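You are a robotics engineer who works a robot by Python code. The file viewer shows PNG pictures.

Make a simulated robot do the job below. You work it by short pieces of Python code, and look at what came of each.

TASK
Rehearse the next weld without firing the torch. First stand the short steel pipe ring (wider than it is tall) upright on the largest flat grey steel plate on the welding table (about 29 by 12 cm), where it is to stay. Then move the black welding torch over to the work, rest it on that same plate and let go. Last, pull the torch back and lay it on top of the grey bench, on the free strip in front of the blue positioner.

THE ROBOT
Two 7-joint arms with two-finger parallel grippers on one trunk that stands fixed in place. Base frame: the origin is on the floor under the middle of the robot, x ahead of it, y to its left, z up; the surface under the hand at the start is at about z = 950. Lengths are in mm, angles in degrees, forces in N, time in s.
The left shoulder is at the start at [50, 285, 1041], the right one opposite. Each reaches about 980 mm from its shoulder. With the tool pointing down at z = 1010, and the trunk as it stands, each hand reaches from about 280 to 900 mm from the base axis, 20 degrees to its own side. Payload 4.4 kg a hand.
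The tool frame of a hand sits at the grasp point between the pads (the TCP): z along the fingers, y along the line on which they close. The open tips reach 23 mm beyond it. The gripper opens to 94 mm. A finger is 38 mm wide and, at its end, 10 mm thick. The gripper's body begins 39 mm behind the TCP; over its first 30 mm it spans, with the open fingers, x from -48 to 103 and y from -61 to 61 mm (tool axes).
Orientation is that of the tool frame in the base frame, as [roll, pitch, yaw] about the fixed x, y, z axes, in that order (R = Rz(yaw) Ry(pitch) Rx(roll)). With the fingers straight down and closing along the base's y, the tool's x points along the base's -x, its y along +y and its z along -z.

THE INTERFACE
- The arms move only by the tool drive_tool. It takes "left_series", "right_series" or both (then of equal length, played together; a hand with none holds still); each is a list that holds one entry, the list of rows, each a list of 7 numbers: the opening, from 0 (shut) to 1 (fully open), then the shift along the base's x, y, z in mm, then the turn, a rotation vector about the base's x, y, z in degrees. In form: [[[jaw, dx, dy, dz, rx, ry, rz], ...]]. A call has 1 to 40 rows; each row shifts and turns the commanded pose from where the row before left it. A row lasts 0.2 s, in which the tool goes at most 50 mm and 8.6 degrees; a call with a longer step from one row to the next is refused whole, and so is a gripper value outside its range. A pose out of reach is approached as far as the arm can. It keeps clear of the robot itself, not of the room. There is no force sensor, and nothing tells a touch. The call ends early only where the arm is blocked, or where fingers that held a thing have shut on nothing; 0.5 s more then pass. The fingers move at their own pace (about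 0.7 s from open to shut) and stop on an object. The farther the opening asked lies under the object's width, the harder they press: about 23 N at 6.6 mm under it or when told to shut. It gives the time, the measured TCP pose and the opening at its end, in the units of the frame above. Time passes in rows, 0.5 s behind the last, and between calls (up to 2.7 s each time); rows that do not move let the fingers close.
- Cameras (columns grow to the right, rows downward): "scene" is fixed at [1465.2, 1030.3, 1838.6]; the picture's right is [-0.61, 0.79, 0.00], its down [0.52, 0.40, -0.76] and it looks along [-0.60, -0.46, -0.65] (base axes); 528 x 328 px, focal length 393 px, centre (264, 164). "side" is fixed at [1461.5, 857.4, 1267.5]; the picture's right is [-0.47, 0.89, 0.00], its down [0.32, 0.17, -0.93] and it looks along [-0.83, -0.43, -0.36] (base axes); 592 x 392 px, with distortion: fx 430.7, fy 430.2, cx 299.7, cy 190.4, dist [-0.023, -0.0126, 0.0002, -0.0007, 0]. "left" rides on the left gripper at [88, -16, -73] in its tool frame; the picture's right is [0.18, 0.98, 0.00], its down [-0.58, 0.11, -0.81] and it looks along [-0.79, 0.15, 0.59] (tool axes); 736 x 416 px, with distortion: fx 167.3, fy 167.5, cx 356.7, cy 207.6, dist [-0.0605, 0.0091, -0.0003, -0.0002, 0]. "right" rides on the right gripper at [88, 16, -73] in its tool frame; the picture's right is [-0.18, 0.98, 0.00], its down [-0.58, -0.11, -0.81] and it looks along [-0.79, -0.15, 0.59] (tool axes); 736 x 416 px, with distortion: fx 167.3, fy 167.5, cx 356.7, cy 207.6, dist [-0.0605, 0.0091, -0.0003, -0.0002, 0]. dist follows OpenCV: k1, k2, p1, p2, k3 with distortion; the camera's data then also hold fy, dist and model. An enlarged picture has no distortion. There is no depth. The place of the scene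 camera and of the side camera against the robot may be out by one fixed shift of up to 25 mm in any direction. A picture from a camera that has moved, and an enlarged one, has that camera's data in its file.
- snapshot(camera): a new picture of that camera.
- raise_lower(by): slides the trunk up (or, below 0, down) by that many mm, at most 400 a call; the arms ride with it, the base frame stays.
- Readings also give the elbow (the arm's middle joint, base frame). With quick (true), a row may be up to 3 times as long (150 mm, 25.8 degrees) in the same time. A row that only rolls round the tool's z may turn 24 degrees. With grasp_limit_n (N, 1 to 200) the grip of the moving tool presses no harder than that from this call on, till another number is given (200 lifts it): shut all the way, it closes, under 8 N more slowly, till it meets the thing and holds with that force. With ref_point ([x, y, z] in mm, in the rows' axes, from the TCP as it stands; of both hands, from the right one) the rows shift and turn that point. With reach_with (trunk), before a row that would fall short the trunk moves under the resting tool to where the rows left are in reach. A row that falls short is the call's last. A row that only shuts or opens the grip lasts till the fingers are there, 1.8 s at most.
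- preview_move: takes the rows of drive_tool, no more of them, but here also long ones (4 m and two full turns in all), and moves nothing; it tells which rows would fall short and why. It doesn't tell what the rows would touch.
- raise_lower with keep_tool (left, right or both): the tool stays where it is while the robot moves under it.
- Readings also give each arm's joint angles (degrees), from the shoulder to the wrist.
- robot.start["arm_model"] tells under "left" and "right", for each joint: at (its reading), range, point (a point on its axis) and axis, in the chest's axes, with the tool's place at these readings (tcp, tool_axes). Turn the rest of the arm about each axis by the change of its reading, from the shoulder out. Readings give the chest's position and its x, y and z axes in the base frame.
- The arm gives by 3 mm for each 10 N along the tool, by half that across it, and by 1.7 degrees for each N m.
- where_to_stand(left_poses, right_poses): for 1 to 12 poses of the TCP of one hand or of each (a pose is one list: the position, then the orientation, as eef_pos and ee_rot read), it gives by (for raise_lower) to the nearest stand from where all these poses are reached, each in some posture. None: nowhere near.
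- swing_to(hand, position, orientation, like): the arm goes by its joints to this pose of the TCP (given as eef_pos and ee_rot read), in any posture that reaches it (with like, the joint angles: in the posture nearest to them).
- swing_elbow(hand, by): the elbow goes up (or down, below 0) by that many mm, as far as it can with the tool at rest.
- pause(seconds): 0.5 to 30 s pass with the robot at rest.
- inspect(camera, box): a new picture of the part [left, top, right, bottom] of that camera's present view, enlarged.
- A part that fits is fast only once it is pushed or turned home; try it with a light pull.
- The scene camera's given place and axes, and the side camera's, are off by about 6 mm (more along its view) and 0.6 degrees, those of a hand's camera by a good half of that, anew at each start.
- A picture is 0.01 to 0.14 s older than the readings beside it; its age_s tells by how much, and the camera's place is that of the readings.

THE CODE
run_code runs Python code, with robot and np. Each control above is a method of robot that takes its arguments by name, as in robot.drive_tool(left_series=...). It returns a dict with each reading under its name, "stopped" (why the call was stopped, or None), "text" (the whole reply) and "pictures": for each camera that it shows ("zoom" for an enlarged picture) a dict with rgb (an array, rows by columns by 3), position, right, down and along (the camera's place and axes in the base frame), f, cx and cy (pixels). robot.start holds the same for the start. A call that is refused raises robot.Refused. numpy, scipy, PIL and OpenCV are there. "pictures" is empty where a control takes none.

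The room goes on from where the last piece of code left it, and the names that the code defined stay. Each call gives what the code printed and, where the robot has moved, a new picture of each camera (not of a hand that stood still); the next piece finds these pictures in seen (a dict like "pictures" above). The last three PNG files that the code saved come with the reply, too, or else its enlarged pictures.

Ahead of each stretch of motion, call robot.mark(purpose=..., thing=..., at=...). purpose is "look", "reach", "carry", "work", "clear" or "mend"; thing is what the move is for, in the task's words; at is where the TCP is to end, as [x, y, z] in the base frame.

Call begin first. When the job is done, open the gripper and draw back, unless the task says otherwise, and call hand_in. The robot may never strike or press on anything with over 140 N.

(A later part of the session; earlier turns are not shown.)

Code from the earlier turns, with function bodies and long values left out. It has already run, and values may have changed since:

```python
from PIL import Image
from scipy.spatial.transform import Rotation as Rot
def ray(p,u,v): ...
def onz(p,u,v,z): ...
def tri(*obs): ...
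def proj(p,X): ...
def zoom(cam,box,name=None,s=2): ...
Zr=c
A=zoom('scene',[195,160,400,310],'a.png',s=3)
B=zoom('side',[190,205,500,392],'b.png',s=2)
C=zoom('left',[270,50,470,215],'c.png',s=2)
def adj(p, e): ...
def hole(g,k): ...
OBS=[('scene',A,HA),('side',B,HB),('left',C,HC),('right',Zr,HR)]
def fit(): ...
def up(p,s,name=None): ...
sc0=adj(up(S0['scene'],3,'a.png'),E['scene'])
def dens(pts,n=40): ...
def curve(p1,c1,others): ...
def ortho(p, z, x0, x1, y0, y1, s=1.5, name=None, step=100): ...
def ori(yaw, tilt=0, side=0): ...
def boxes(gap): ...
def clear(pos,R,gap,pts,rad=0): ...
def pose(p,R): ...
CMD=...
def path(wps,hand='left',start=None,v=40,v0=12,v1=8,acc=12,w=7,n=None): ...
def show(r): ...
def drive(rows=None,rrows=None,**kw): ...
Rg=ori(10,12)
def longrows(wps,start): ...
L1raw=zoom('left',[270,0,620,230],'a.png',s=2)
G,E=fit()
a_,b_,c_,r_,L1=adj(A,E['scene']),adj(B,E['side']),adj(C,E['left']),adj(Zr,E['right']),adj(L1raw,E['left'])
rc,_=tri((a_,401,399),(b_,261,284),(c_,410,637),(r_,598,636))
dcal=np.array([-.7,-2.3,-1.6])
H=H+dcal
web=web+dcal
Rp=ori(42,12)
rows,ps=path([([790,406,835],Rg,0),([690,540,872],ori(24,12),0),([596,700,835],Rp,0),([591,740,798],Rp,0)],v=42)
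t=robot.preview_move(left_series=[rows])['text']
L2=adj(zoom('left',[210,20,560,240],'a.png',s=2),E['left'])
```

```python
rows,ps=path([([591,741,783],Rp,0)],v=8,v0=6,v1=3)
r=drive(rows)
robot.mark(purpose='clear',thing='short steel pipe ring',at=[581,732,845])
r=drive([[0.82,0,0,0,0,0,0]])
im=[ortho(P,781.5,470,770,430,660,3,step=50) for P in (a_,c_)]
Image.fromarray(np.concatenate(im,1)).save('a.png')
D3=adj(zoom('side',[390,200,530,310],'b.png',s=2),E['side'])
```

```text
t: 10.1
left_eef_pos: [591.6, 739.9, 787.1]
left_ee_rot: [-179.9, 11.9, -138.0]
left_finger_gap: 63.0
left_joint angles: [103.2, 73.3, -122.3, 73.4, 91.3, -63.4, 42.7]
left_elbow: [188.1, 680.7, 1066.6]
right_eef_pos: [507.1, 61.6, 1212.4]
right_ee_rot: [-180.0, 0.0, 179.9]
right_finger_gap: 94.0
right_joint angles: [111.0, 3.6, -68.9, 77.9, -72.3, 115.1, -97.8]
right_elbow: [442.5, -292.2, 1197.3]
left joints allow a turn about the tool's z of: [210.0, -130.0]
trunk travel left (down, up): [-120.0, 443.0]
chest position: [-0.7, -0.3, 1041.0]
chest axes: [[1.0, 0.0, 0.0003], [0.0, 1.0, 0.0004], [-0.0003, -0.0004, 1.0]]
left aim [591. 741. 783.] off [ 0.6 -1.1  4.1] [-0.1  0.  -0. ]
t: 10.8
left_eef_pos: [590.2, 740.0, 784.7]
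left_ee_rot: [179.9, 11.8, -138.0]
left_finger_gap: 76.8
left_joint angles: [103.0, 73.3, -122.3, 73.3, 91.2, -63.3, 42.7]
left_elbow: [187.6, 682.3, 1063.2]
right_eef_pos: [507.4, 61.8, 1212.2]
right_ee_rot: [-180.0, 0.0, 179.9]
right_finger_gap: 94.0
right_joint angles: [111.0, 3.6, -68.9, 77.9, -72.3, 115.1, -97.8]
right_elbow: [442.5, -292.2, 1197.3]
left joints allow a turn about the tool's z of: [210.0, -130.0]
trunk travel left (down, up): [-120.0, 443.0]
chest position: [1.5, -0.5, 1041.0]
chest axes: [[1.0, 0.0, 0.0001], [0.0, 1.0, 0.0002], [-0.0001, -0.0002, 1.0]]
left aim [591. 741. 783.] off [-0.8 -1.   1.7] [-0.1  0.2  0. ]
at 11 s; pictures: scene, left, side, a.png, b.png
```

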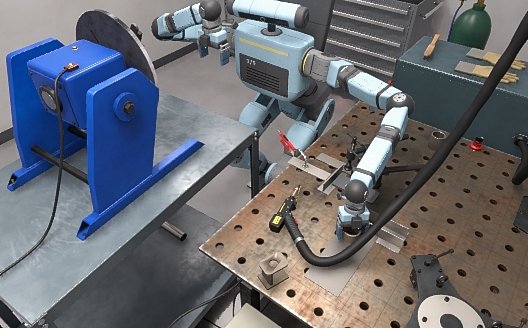

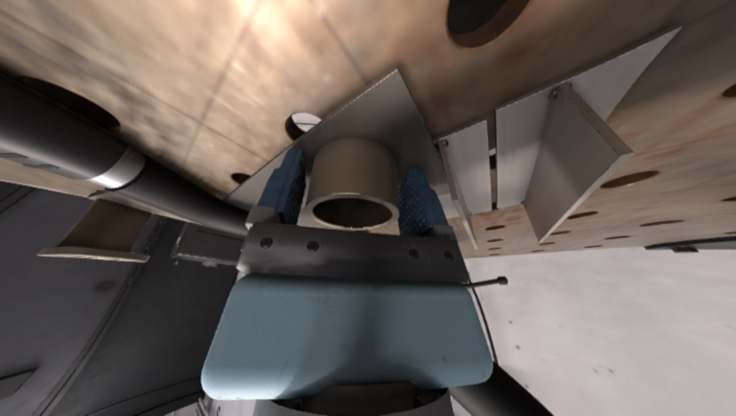

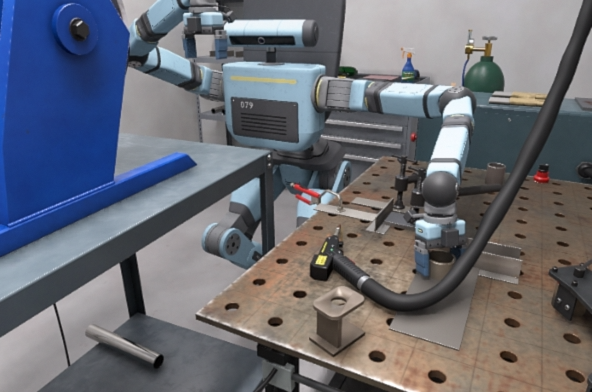

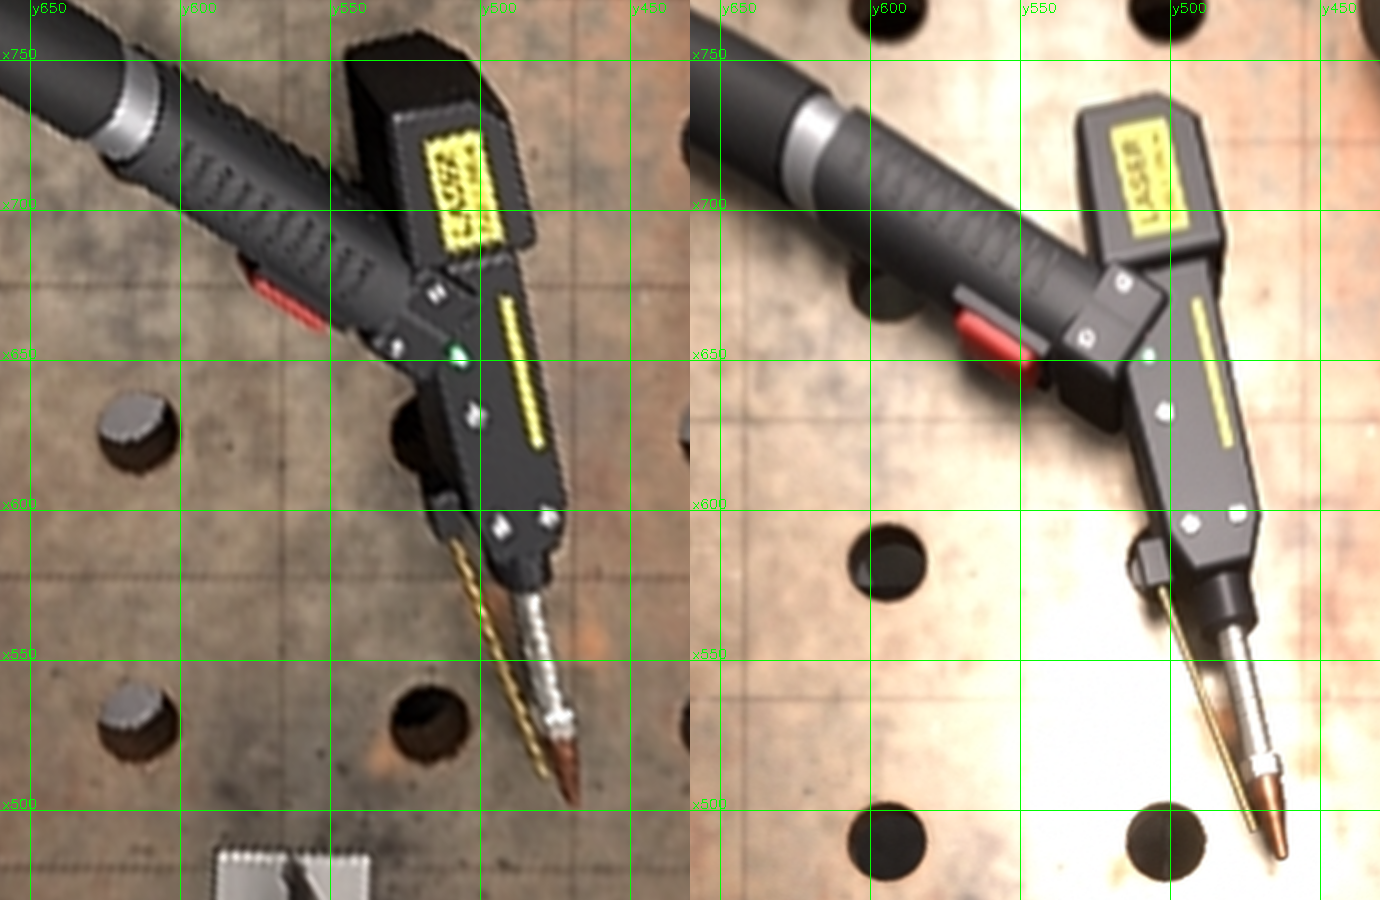

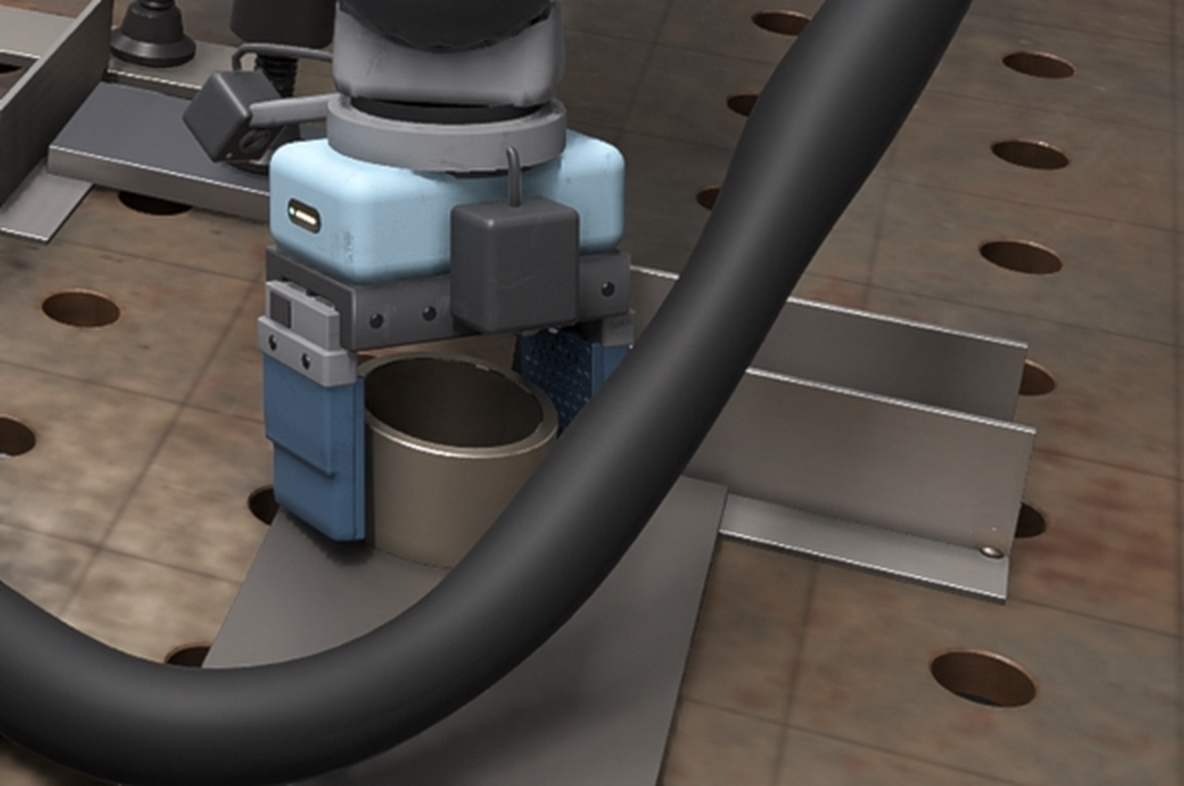

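```python
Rt=ori(11.8,0)
tg=np.array([626.0,491.3,774.5])
up1=CMD['left'][0]-Rp.apply([0,0,1])*52
rows,ps=path([(up1,Rp,.82),([586,680,868],ori(36,9),.78),([618,520,858],Rt,.66),(tg+[0,0,45],Rt,.64)],v=40)
print([(p.round().tolist(),clear(p,R,j*94,H,17)[0],clear(p,R,j*94,web)[0]) for p,R,j in ps[:6]])
t=robot.preview_move(left_series=[rows])['text'];print(t)
robot.mark(purpose='reach',thing='black welding torch',at=tg.tolist())
r=drive(rows)
L3=adj(zoom('left',[200,0,560,240],'a.png',s=2),E['left'])
ortho(L3,781.5,540,770,430,660,4,'b.png',step=50)
D4=adj(zoom('side',[290,200,530,360],'c.png',s=2),E['side'])
```

```text
[([588.0, 740.0, 799.0], 12.6, 8.3), ([584.0, 736.0, 825.0], 19.3, 11.2), ([584.0, 717.0, 853.0], 38.8, 34.8), ([586.0, 684.0, 868.0], 67.7, 62.4), ([590.0, 647.0, 868.0], 99.9, 88.4), ([596.0, 614.0, 867.0], 110.0, 116.9)]
every row is in reach
t: 13.6
left_eef_pos: [626.4, 491.3, 820.6]
left_ee_rot: [179.9, 0.0, -168.2]
left_finger_gap: 60.7
left_joint angles: [104.0, 60.2, -117.8, 88.6, 97.3, -74.8, 37.6]
left_elbow: [268.7, 639.5, 1087.1]
right_eef_pos: [507.6, 61.9, 1212.1]
right_ee_rot: [-180.0, 0.0, 179.9]
right_finger_gap: 94.0
right_joint angles: [111.1, 3.6, -68.8, 77.8, -72.3, 115.2, -97.8]
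right_elbow: [442.1, -291.8, 1197.8]
left joints allow a turn about the tool's z of: [210.0, -130.0]
trunk travel left (down, up): [-120.0, 443.0]
chest position: [1.3, 0.8, 1041.1]
chest axes: [[1.0, 0.0, -0.0002], [0.0, 1.0, 0.0], [0.0002, 0.0, 1.0]]
left aim [626.  491.3 819.5] off [0.4 0.  1.1] [0.1 0.  0. ]
at 14 s; pictures: scene, left, side, a.png, b.png, c.png
```

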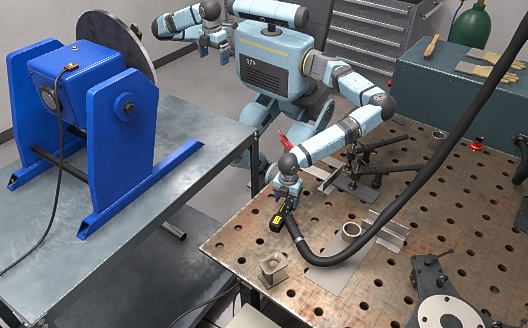

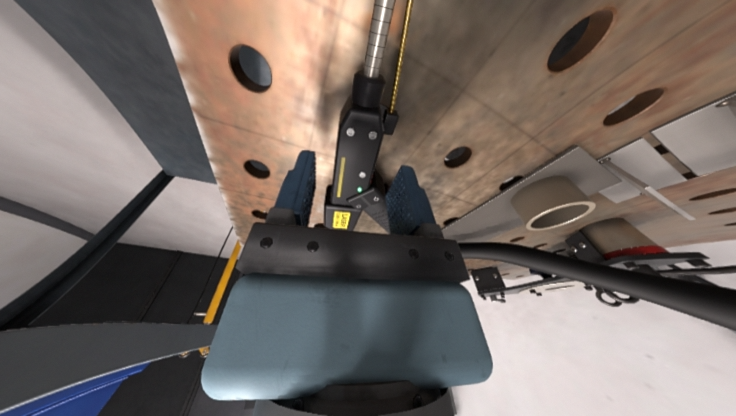

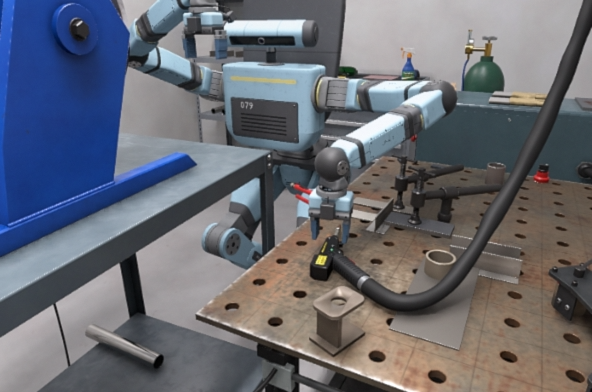

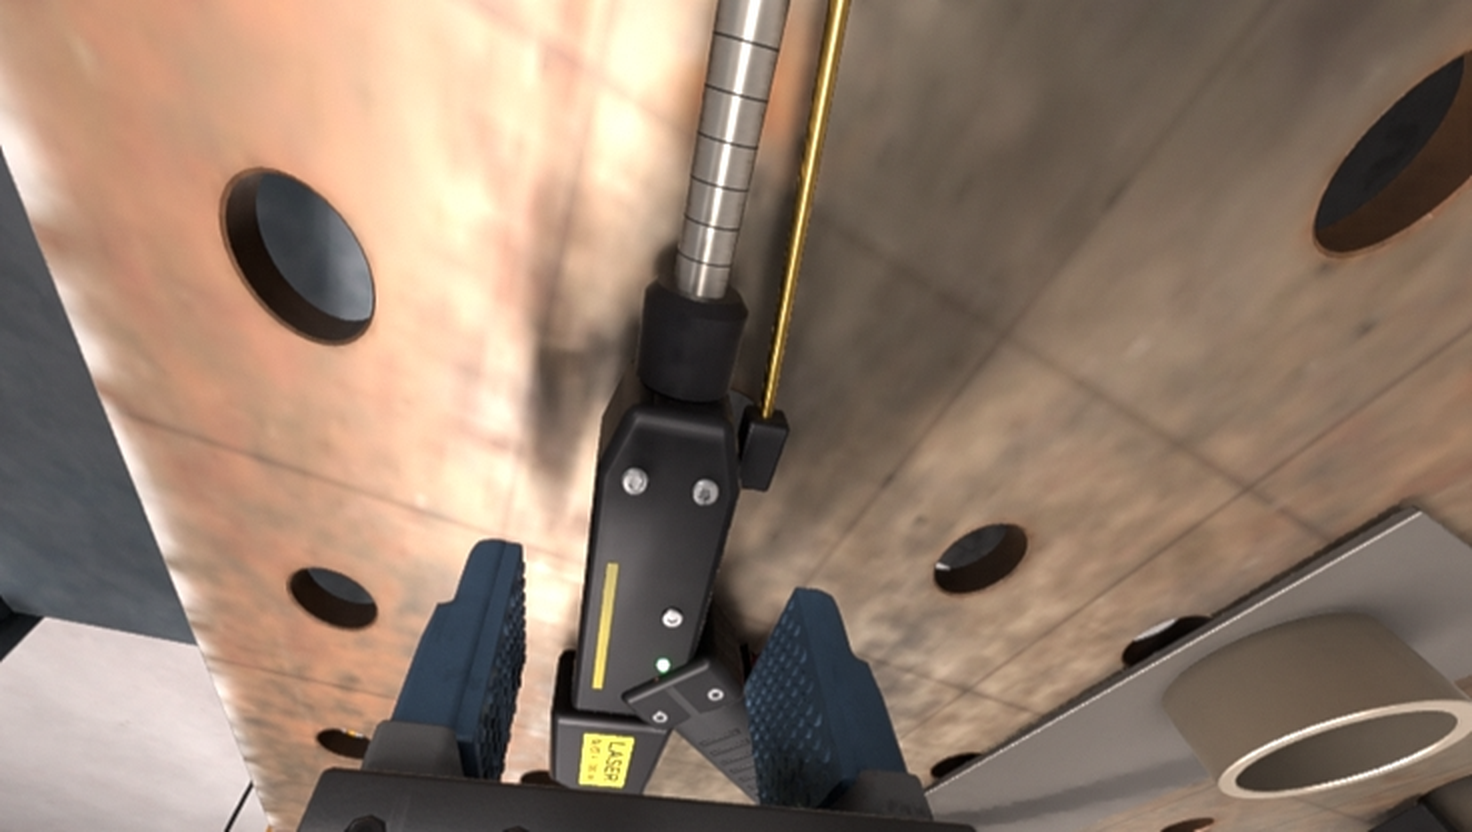

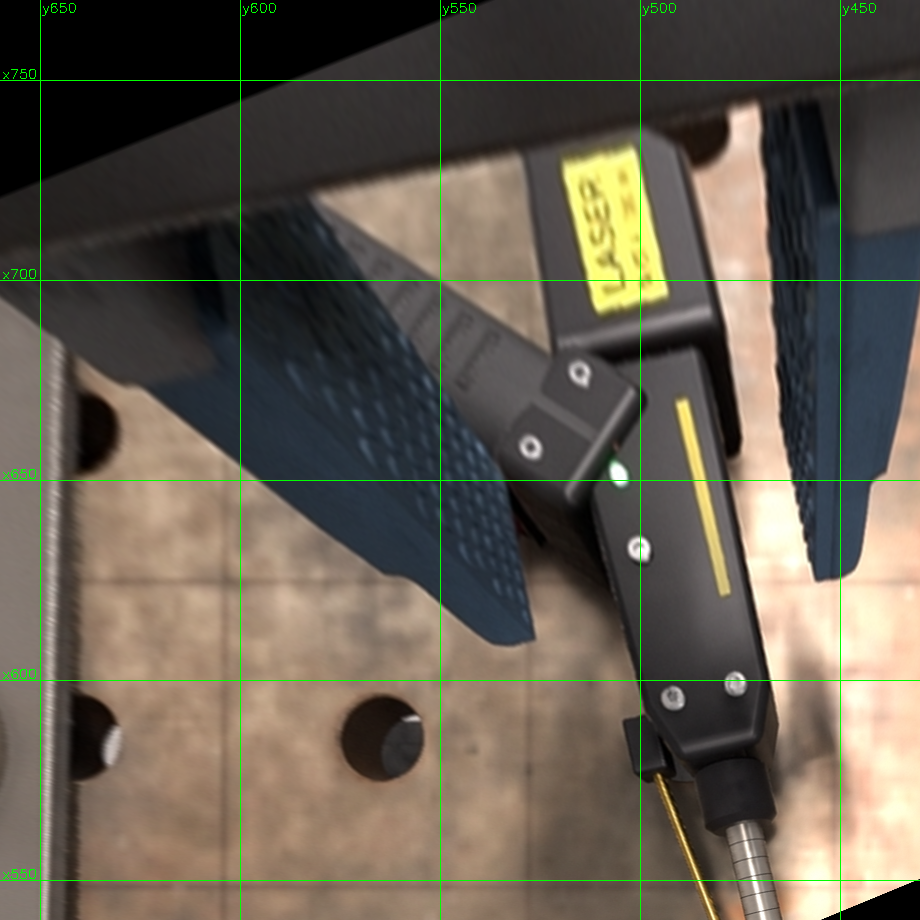

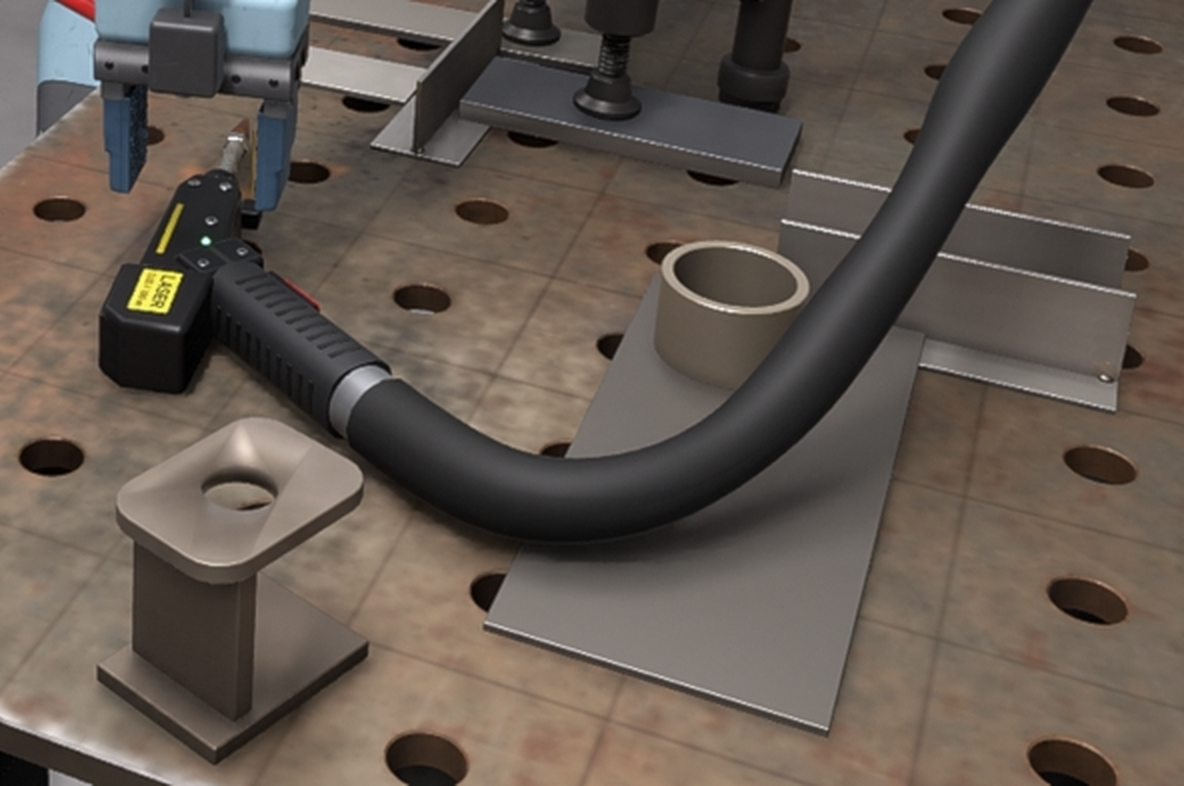

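```python
Rt=ori(12.2,0);tg=np.array([625.8,490.5,773.5])
rows,ps=path([(tg,Rt,.6)],v=22,v1=5)
r=drive(rows+[[0,0,0,0,0,0,0]])
L4=adj(zoom('left',[200,0,560,240],'a.png',s=2),E['left'])
D5=adj(zoom('side',[290,200,410,300],'b.png',s=2),E['side'])
S5=adj(zoom('scene',[250,170,400,300],'c.png',s=2),E['scene'])
```

```text
t: 15.6
left_eef_pos: [624.1, 491.3, 775.2]
left_ee_rot: [179.8, 0.0, -167.5]
left_finger_gap: 36.7
left_joint angles: [100.7, 59.2, -119.8, 87.7, 96.5, -69.8, 38.3]
left_elbow: [278.9, 637.2, 1074.8]
right_eef_pos: [507.4, 61.9, 1212.2]
right_ee_rot: [-180.0, 0.0, 179.9]
right_finger_gap: 94.0
right_joint angles: [111.1, 3.5, -68.8, 77.7, -72.3, 115.2, -97.9]
right_elbow: [438.0, -290.9, 1197.5]
left joints allow a turn about the tool's z of: [210.0, -130.0]
trunk travel left (down, up): [-120.0, 443.0]
chest position: [0.3, -0.9, 1040.2]
chest axes: [[1.0, 0.0, 0.0], [0.0, 1.0, 0.0], [0.0, 0.0, 1.0]]
left aim [625.8 490.5 773.5] off [-1.7  0.8  1.7] [0.2 0.  0.3]
at 16 s; pictures: scene, left, side, a.png, b.png, c.png
```

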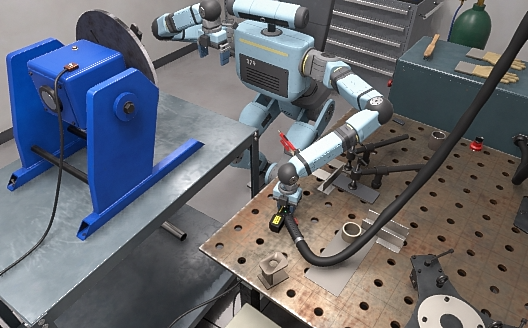

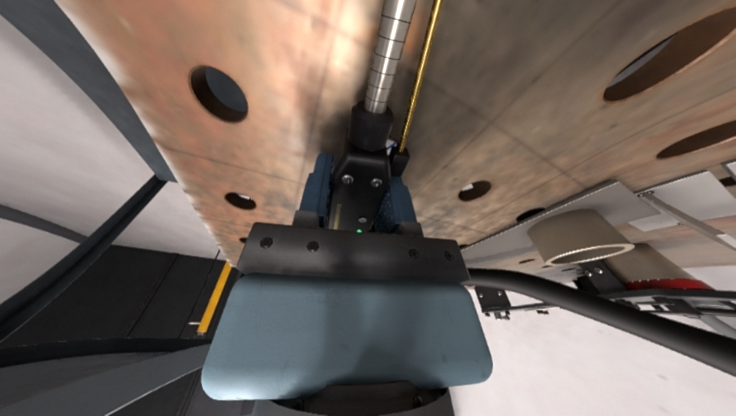

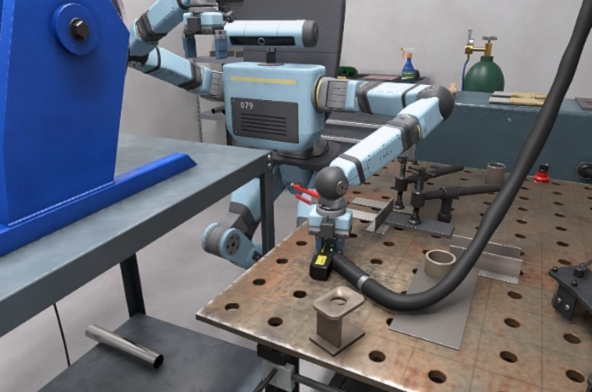

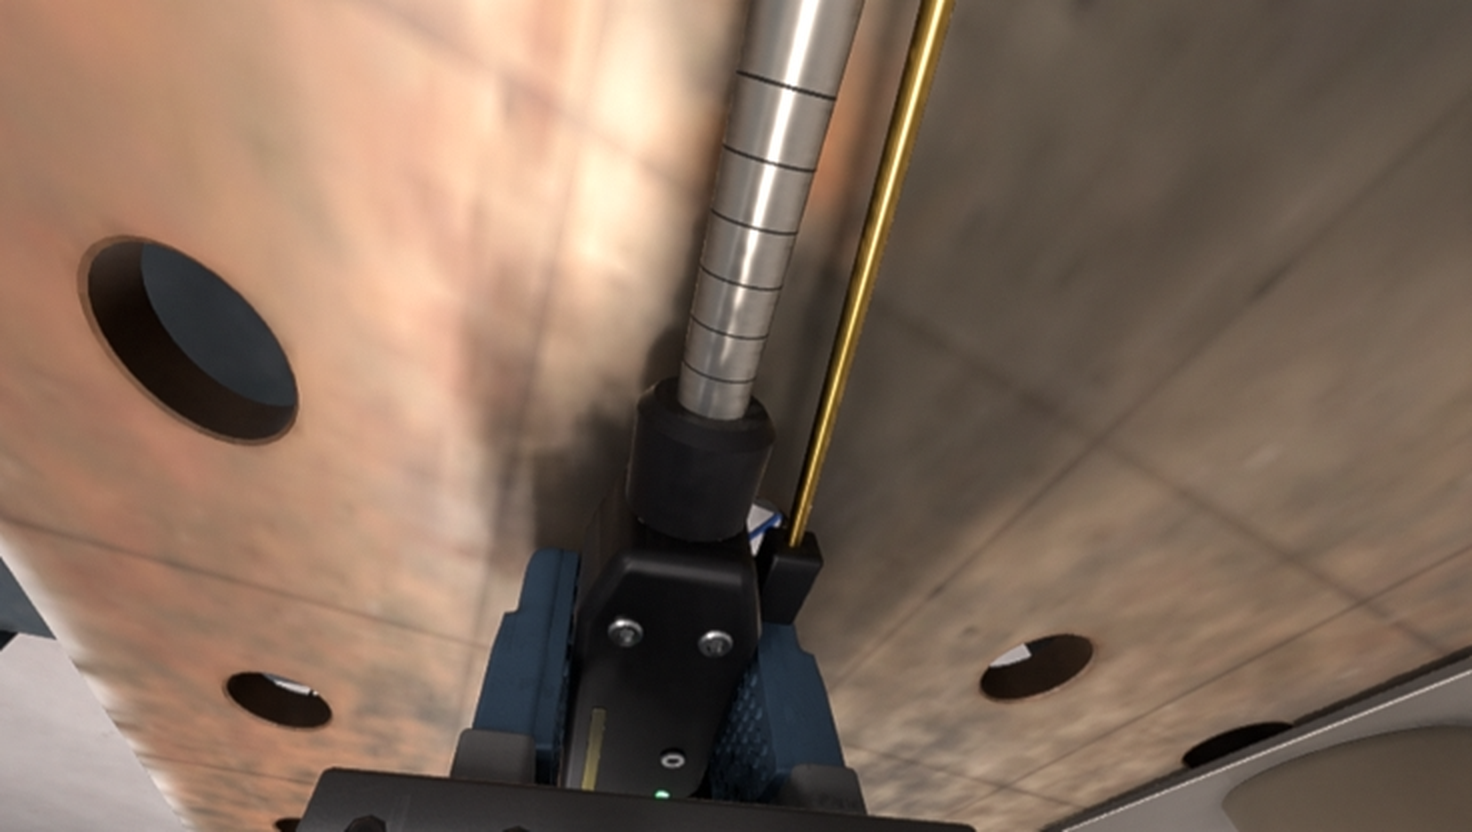

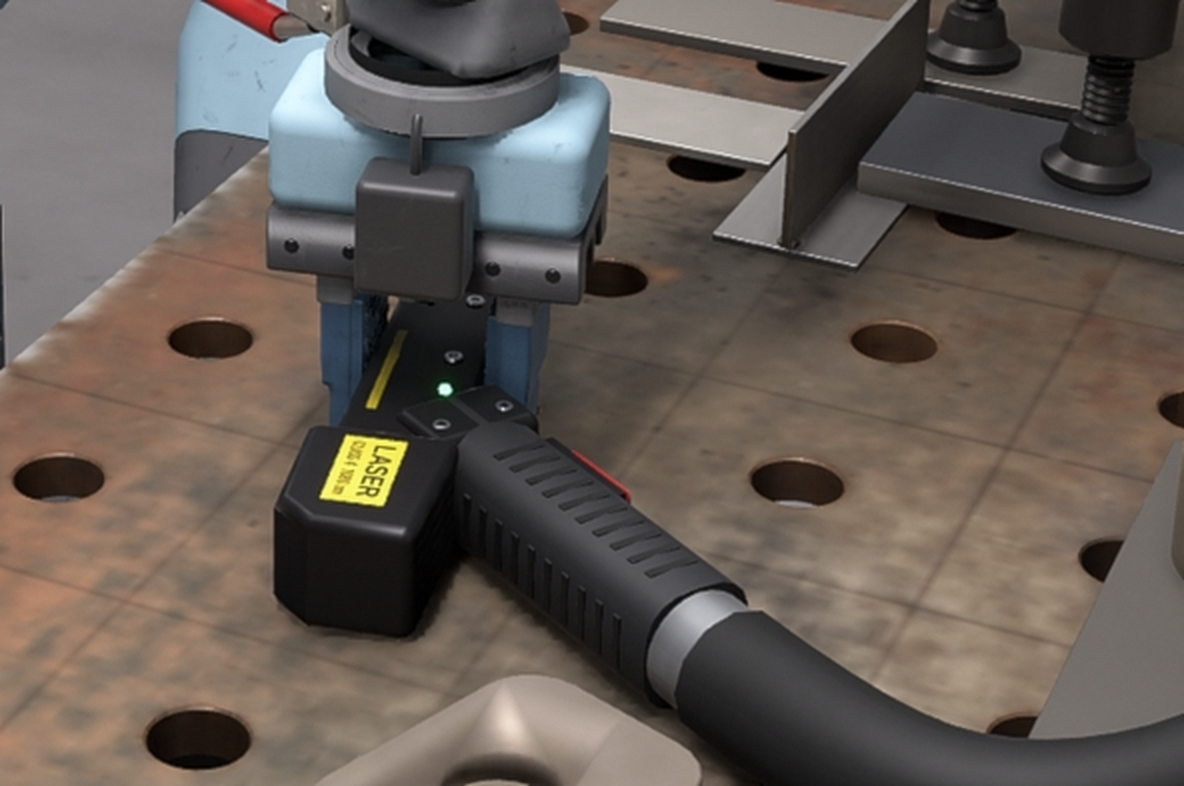

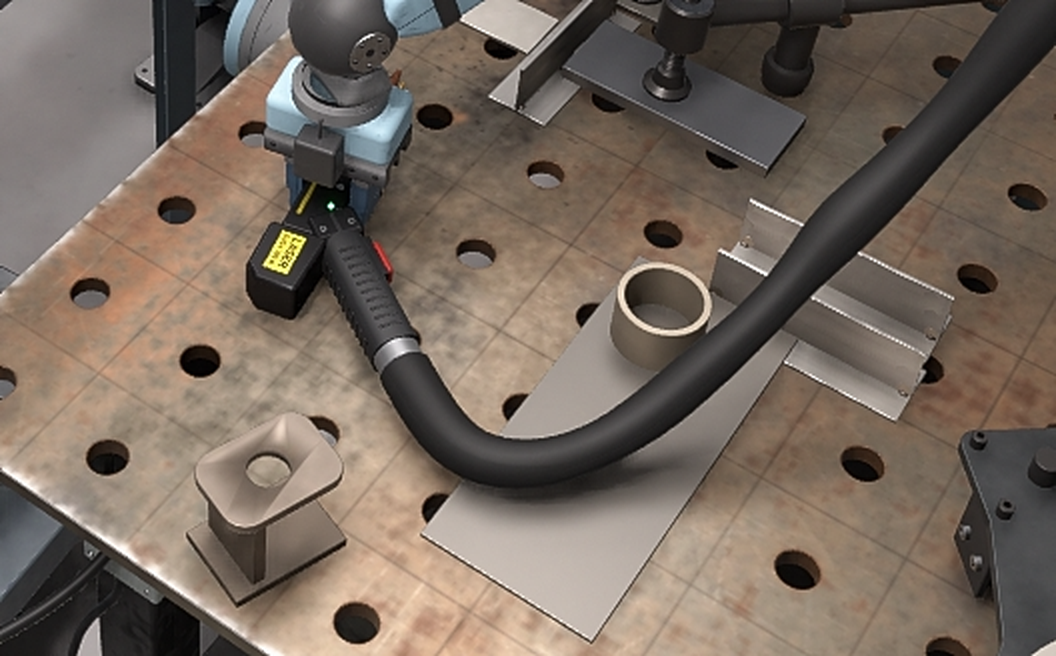

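```python
print('ring',tri((S5,664,299),(D4,735,277)))
Rq=ori(23,0);tq=np.array([709,720,777.5])
print(robot.preview_move(left_series=[longrows([([645,545,835],ori(15),0),(tq+[0,0,40],Rq,0),(tq,Rq,0)],CMD['left'])])['text'])
robot.mark(purpose='carry',thing='black welding torch',at=tq.tolist())
rows,ps=path([([628,497,805],Rt,0),([648,555,838],ori(15),0)],v=25,v0=8,acc=8)
r=drive(rows)
L6=adj(zoom('left',[200,0,560,240],'a.png',s=2),E['left'])
D6=adj(zoom('side',[280,150,560,360],'b.png',s=2),E['side'])
S6=adj(zoom('scene',[250,150,430,300],'c.png',s=2),E['scene'])
```

```text
ring (array([591.8, 742.8, 793.2]), [0.0, 0.0])
every row is in reach
t: 18.3
left_eef_pos: [649.4, 555.5, 838.6]
left_ee_rot: [-179.8, -0.3, -165.2]
left_finger_gap: 36.7
left_joint angles: [104.9, 60.5, -118.0, 79.1, 100.5, -76.9, 30.5]
left_elbow: [264.6, 640.9, 1088.2]
right_eef_pos: [507.6, 60.9, 1212.4]
right_ee_rot: [-180.0, -0.1, 179.9]
right_finger_gap: 94.0
right_joint angles: [111.0, 3.6, -68.9, 77.8, -72.3, 115.2, -97.8]
right_elbow: [438.4, -292.8, 1194.9]
left joints allow a turn about the tool's z of: [200.0, -140.0]
trunk travel left (down, up): [-120.0, 443.0]
chest position: [0.7, 0.6, 1041.5]
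chest axes: [[1.0, 0.0, -0.001], [0.0, 1.0, -0.0008], [0.001, 0.0008, 1.0]]
left aim [648. 555. 838.] off [1.4 0.5 0.6] [-0.3  0.2 -0.2]
at 18 s; pictures: scene, left, side, a.png, b.png, c.png
```

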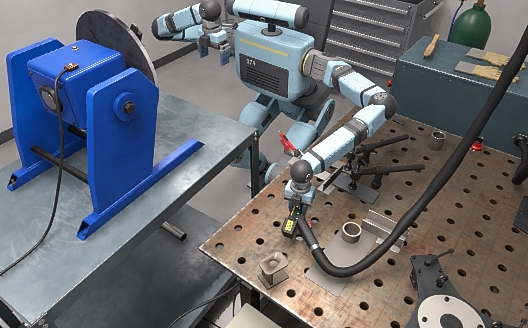

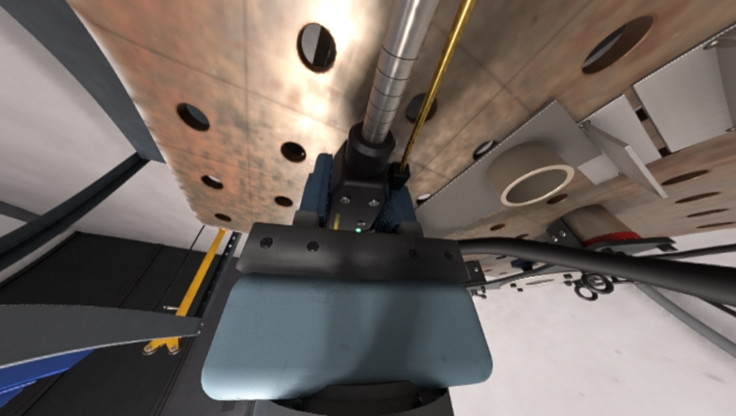

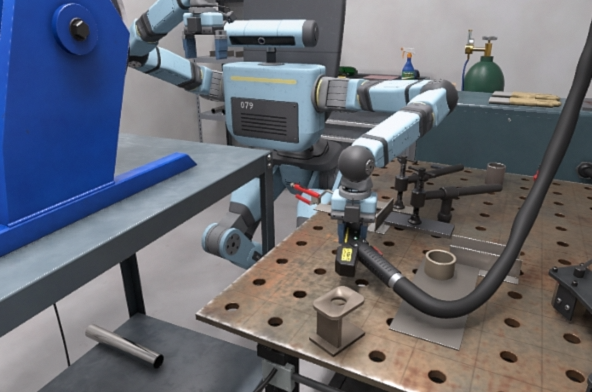

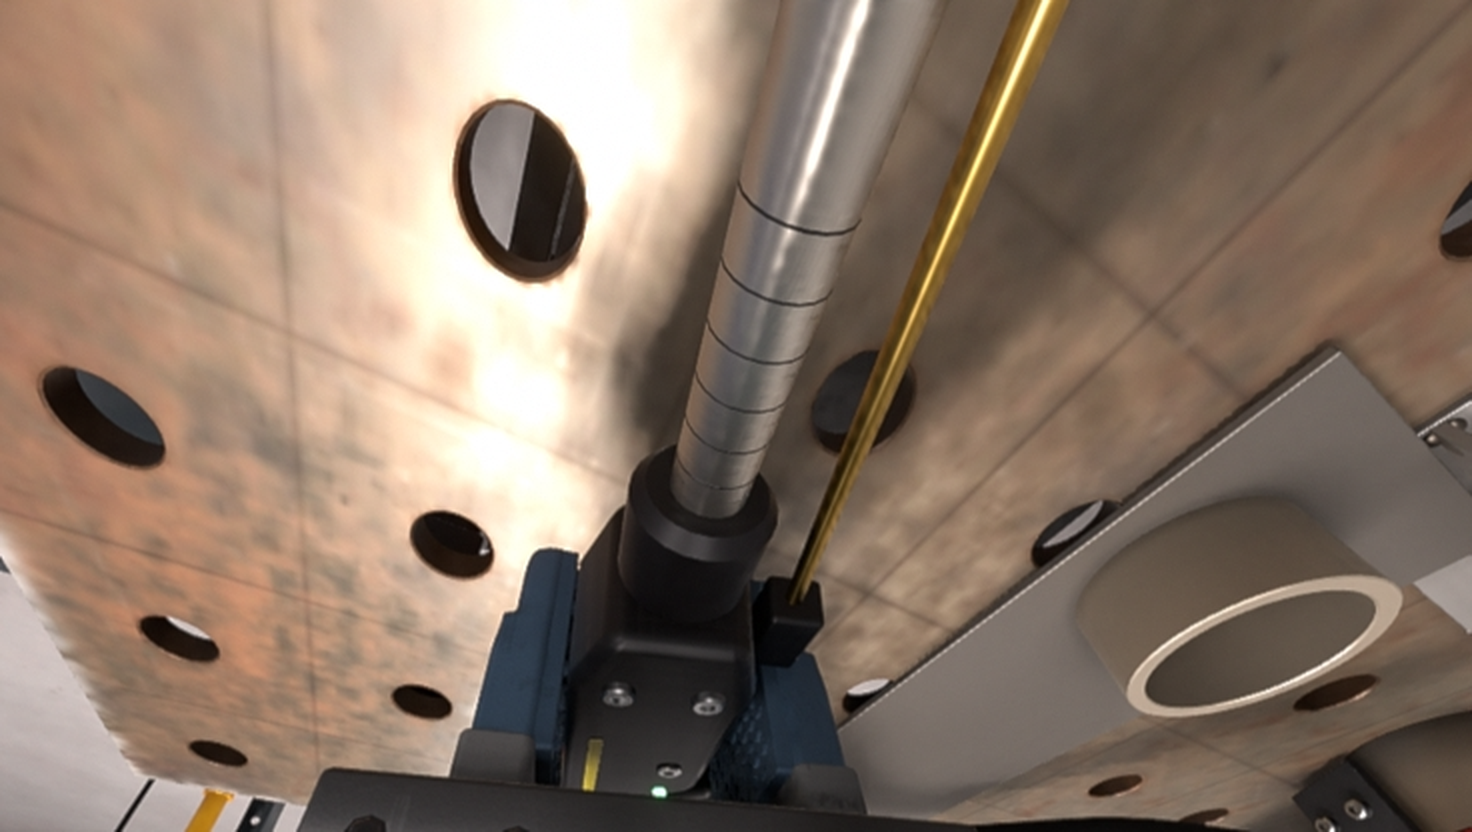

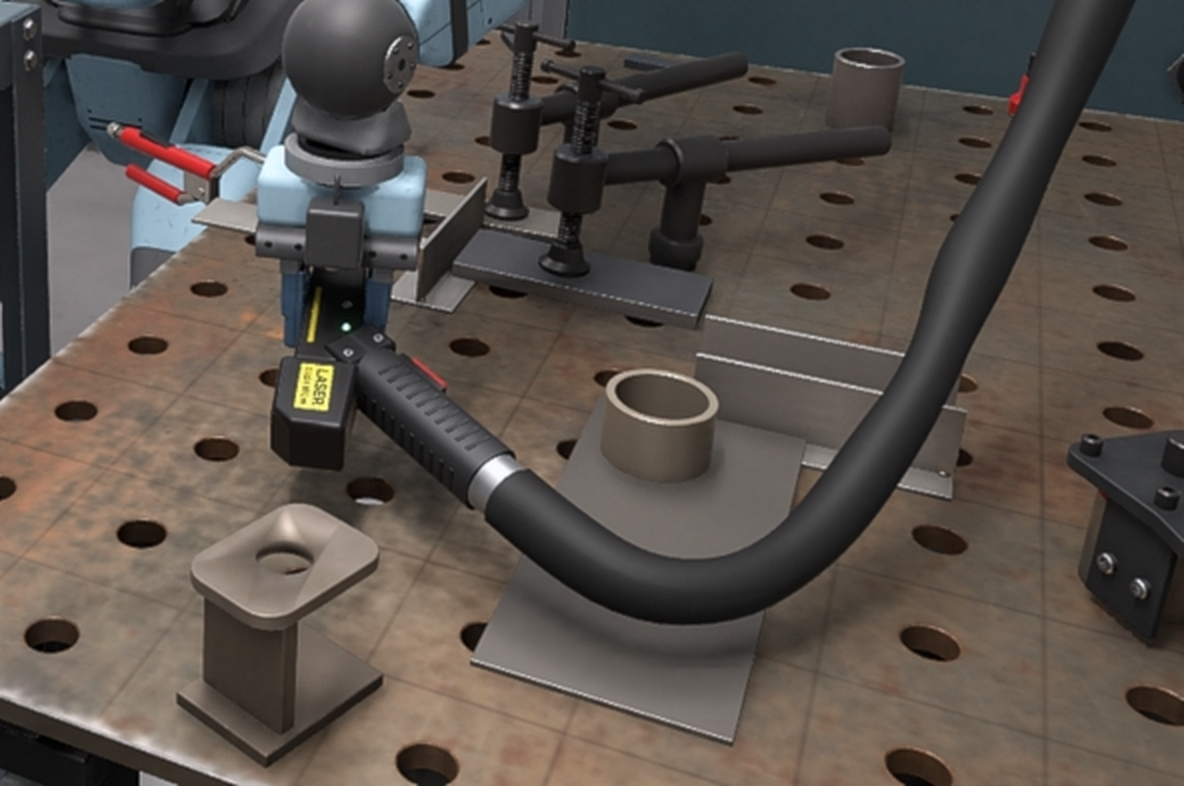

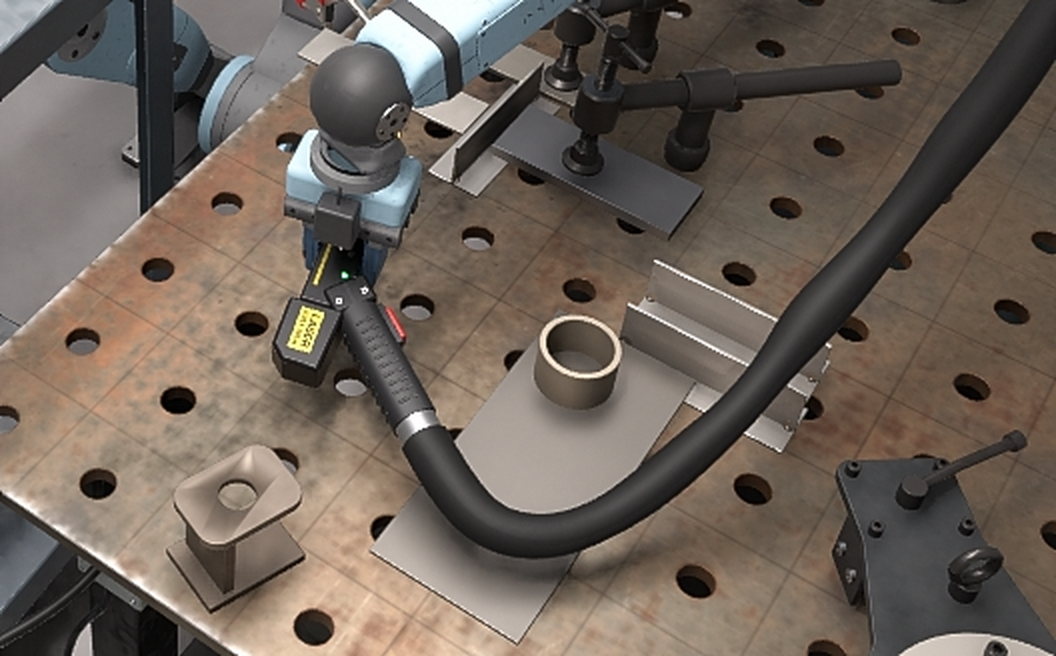

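```python
F0={'led':tri((a_,718,334),(b_,537,222),(c_,569,484))[0],'h1':tri((a_,706,363),(b_,535,238),(c_,578,520))[0],'h2':tri((a_,745,354),(b_,566,231),(c_,600,498))[0],'label':tri((a_,657,393),(b_,496,261),(c_,560,561))[0],'collar':tri((a_,803,530),(b_,657,347))[0]}
F6={'led':tri((S6,345,274),(D6,346,327))[0],'h1':tri((S6,339,301),(D6,348,352))[0],'h2':tri((S6,365,290),(D6,378,338))[0],'label':tri((S6,309,331),(D6,314,386))[0],'collar':tri((S6,416,425),(D6,490,480))[0]}
for k in F0: print(k,F0[k],F6[k])
def rigid(F,Fn):
    ks=[k for k in Fn if k in F];X=np.array([F[k] for k in ks]);Y=np.array([Fn[k] for k in ks])
    R,e=Rot.align_vectors(Y-Y.mean(0),X-X.mean(0));return R,Y.mean(0)-R.apply(X.mean(0)),e
R,t,e=rigid(F0,F6);print((R*Rot.from_euler('z',12.3,degrees=True)).as_euler('xyz',degrees=True).round(1),e)
h6=curve(D6,[(540,525),(610,572),(690,592),(770,565),(840,500),(900,420),(950,330),(990,230),(1040,120),(1085,10)],[(S6,[(416,425),(445,475),(490,520),(545,535),(610,515),(680,465),(740,408),(810,325),(880,240),(950,150),(1010,70),(1055,0)])])
ortho(sc0,830,500,1100,800,1350,1.5,'a.png');ortho(sc0,748,500,1100,600,1250,1.5,'b.png')
_=zoom('scene',[390,240,528,328],'c.png',s=2)
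```

```text
led [651.2 507.4 781.3] [676.5 572.7 838.5]
h1 [674.3 515.7 783.8] [701.1 583.5 836.4]
h2 [655.9 528.3 783.1] [680.9 594.3 838.5]
label [708.6 506.5 783.6] [735.1 577.6 829.4]
collar [725.  613.2 765.6] [742.5 681.7 803.3]
[-0.8 11.1 15.2] 3.1752029556035986
(540, 525) [754. 711. 792.] [np.float64(1.2)]
(610, 572) [764. 750. 782.] [np.float64(1.3)]
(690, 592) [757. 789. 779.] [np.float64(0.3)]
(770, 565) [736. 822. 793.] [np.float64(0.5)]
(840, 500) [715. 848. 826.] [np.float64(0.2)]
(900, 420) [571. 870. 801.] [np.float64(0.3)]
(950, 330) [592. 885. 872.] [np.float64(0.1)]
(990, 230) [490. 899. 894.] [np.float64(0.2)]
(1040, 120) [450. 915. 951.] [np.float64(0.3)]
(1085, 10) [ 400.  929. 1007.] [np.float64(0.3)]
at 18 s; pictures: a.png, b.png, c.png
```

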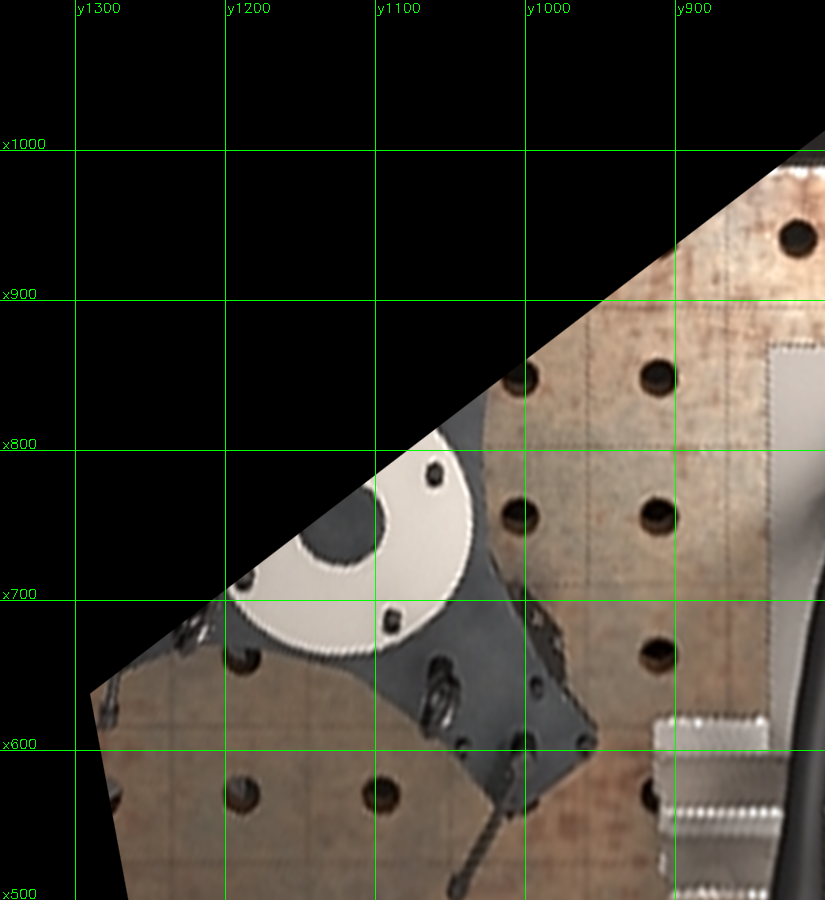

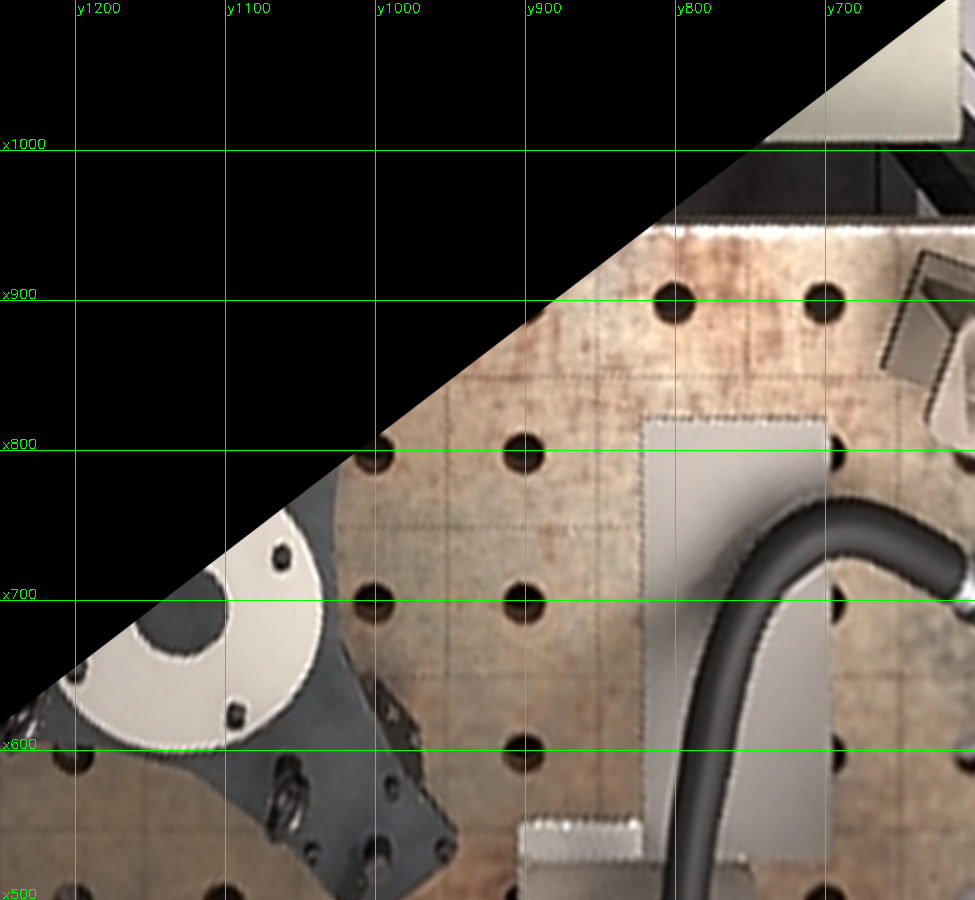

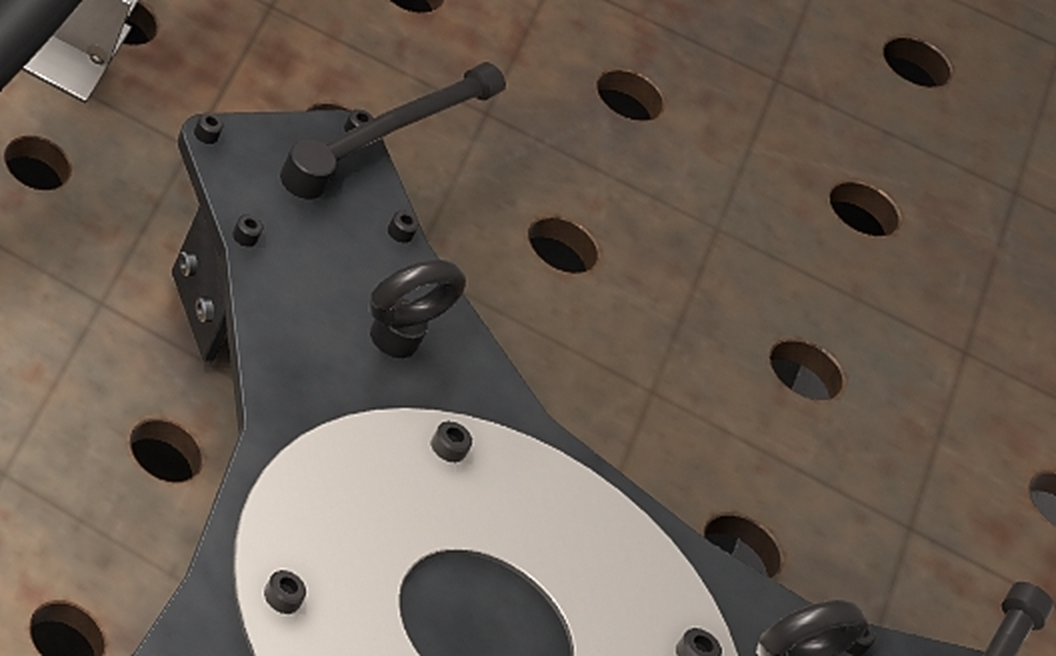

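```python
L7=adj(zoom('left',[200,0,560,240],'a.png',s=2),E['left'])
Rq=ori(-21,8);tq=np.array([677,773,778.5])
rows,ps=path([([678,690,848],ori(-3,5),0),([678,762,835],ori(-18,8),0),(tq+[0,0,28],Rq,0)],v=28,v0=8,acc=8,w=5)
print(len(rows),robot.preview_move(left_series=[rows+[[0,0,0,-28,0,0,0]]])['text'])
print(robot.preview_move(left_series=[rows+longrows([(tq,ori(-21,0),0),(tq+[0,0,60],ori(-21,0),0)],ps[-1])])['text'])
```

```text
12 every row is in reach
every row is in reach
at 18 s; pictures: scene, side, a.png
```

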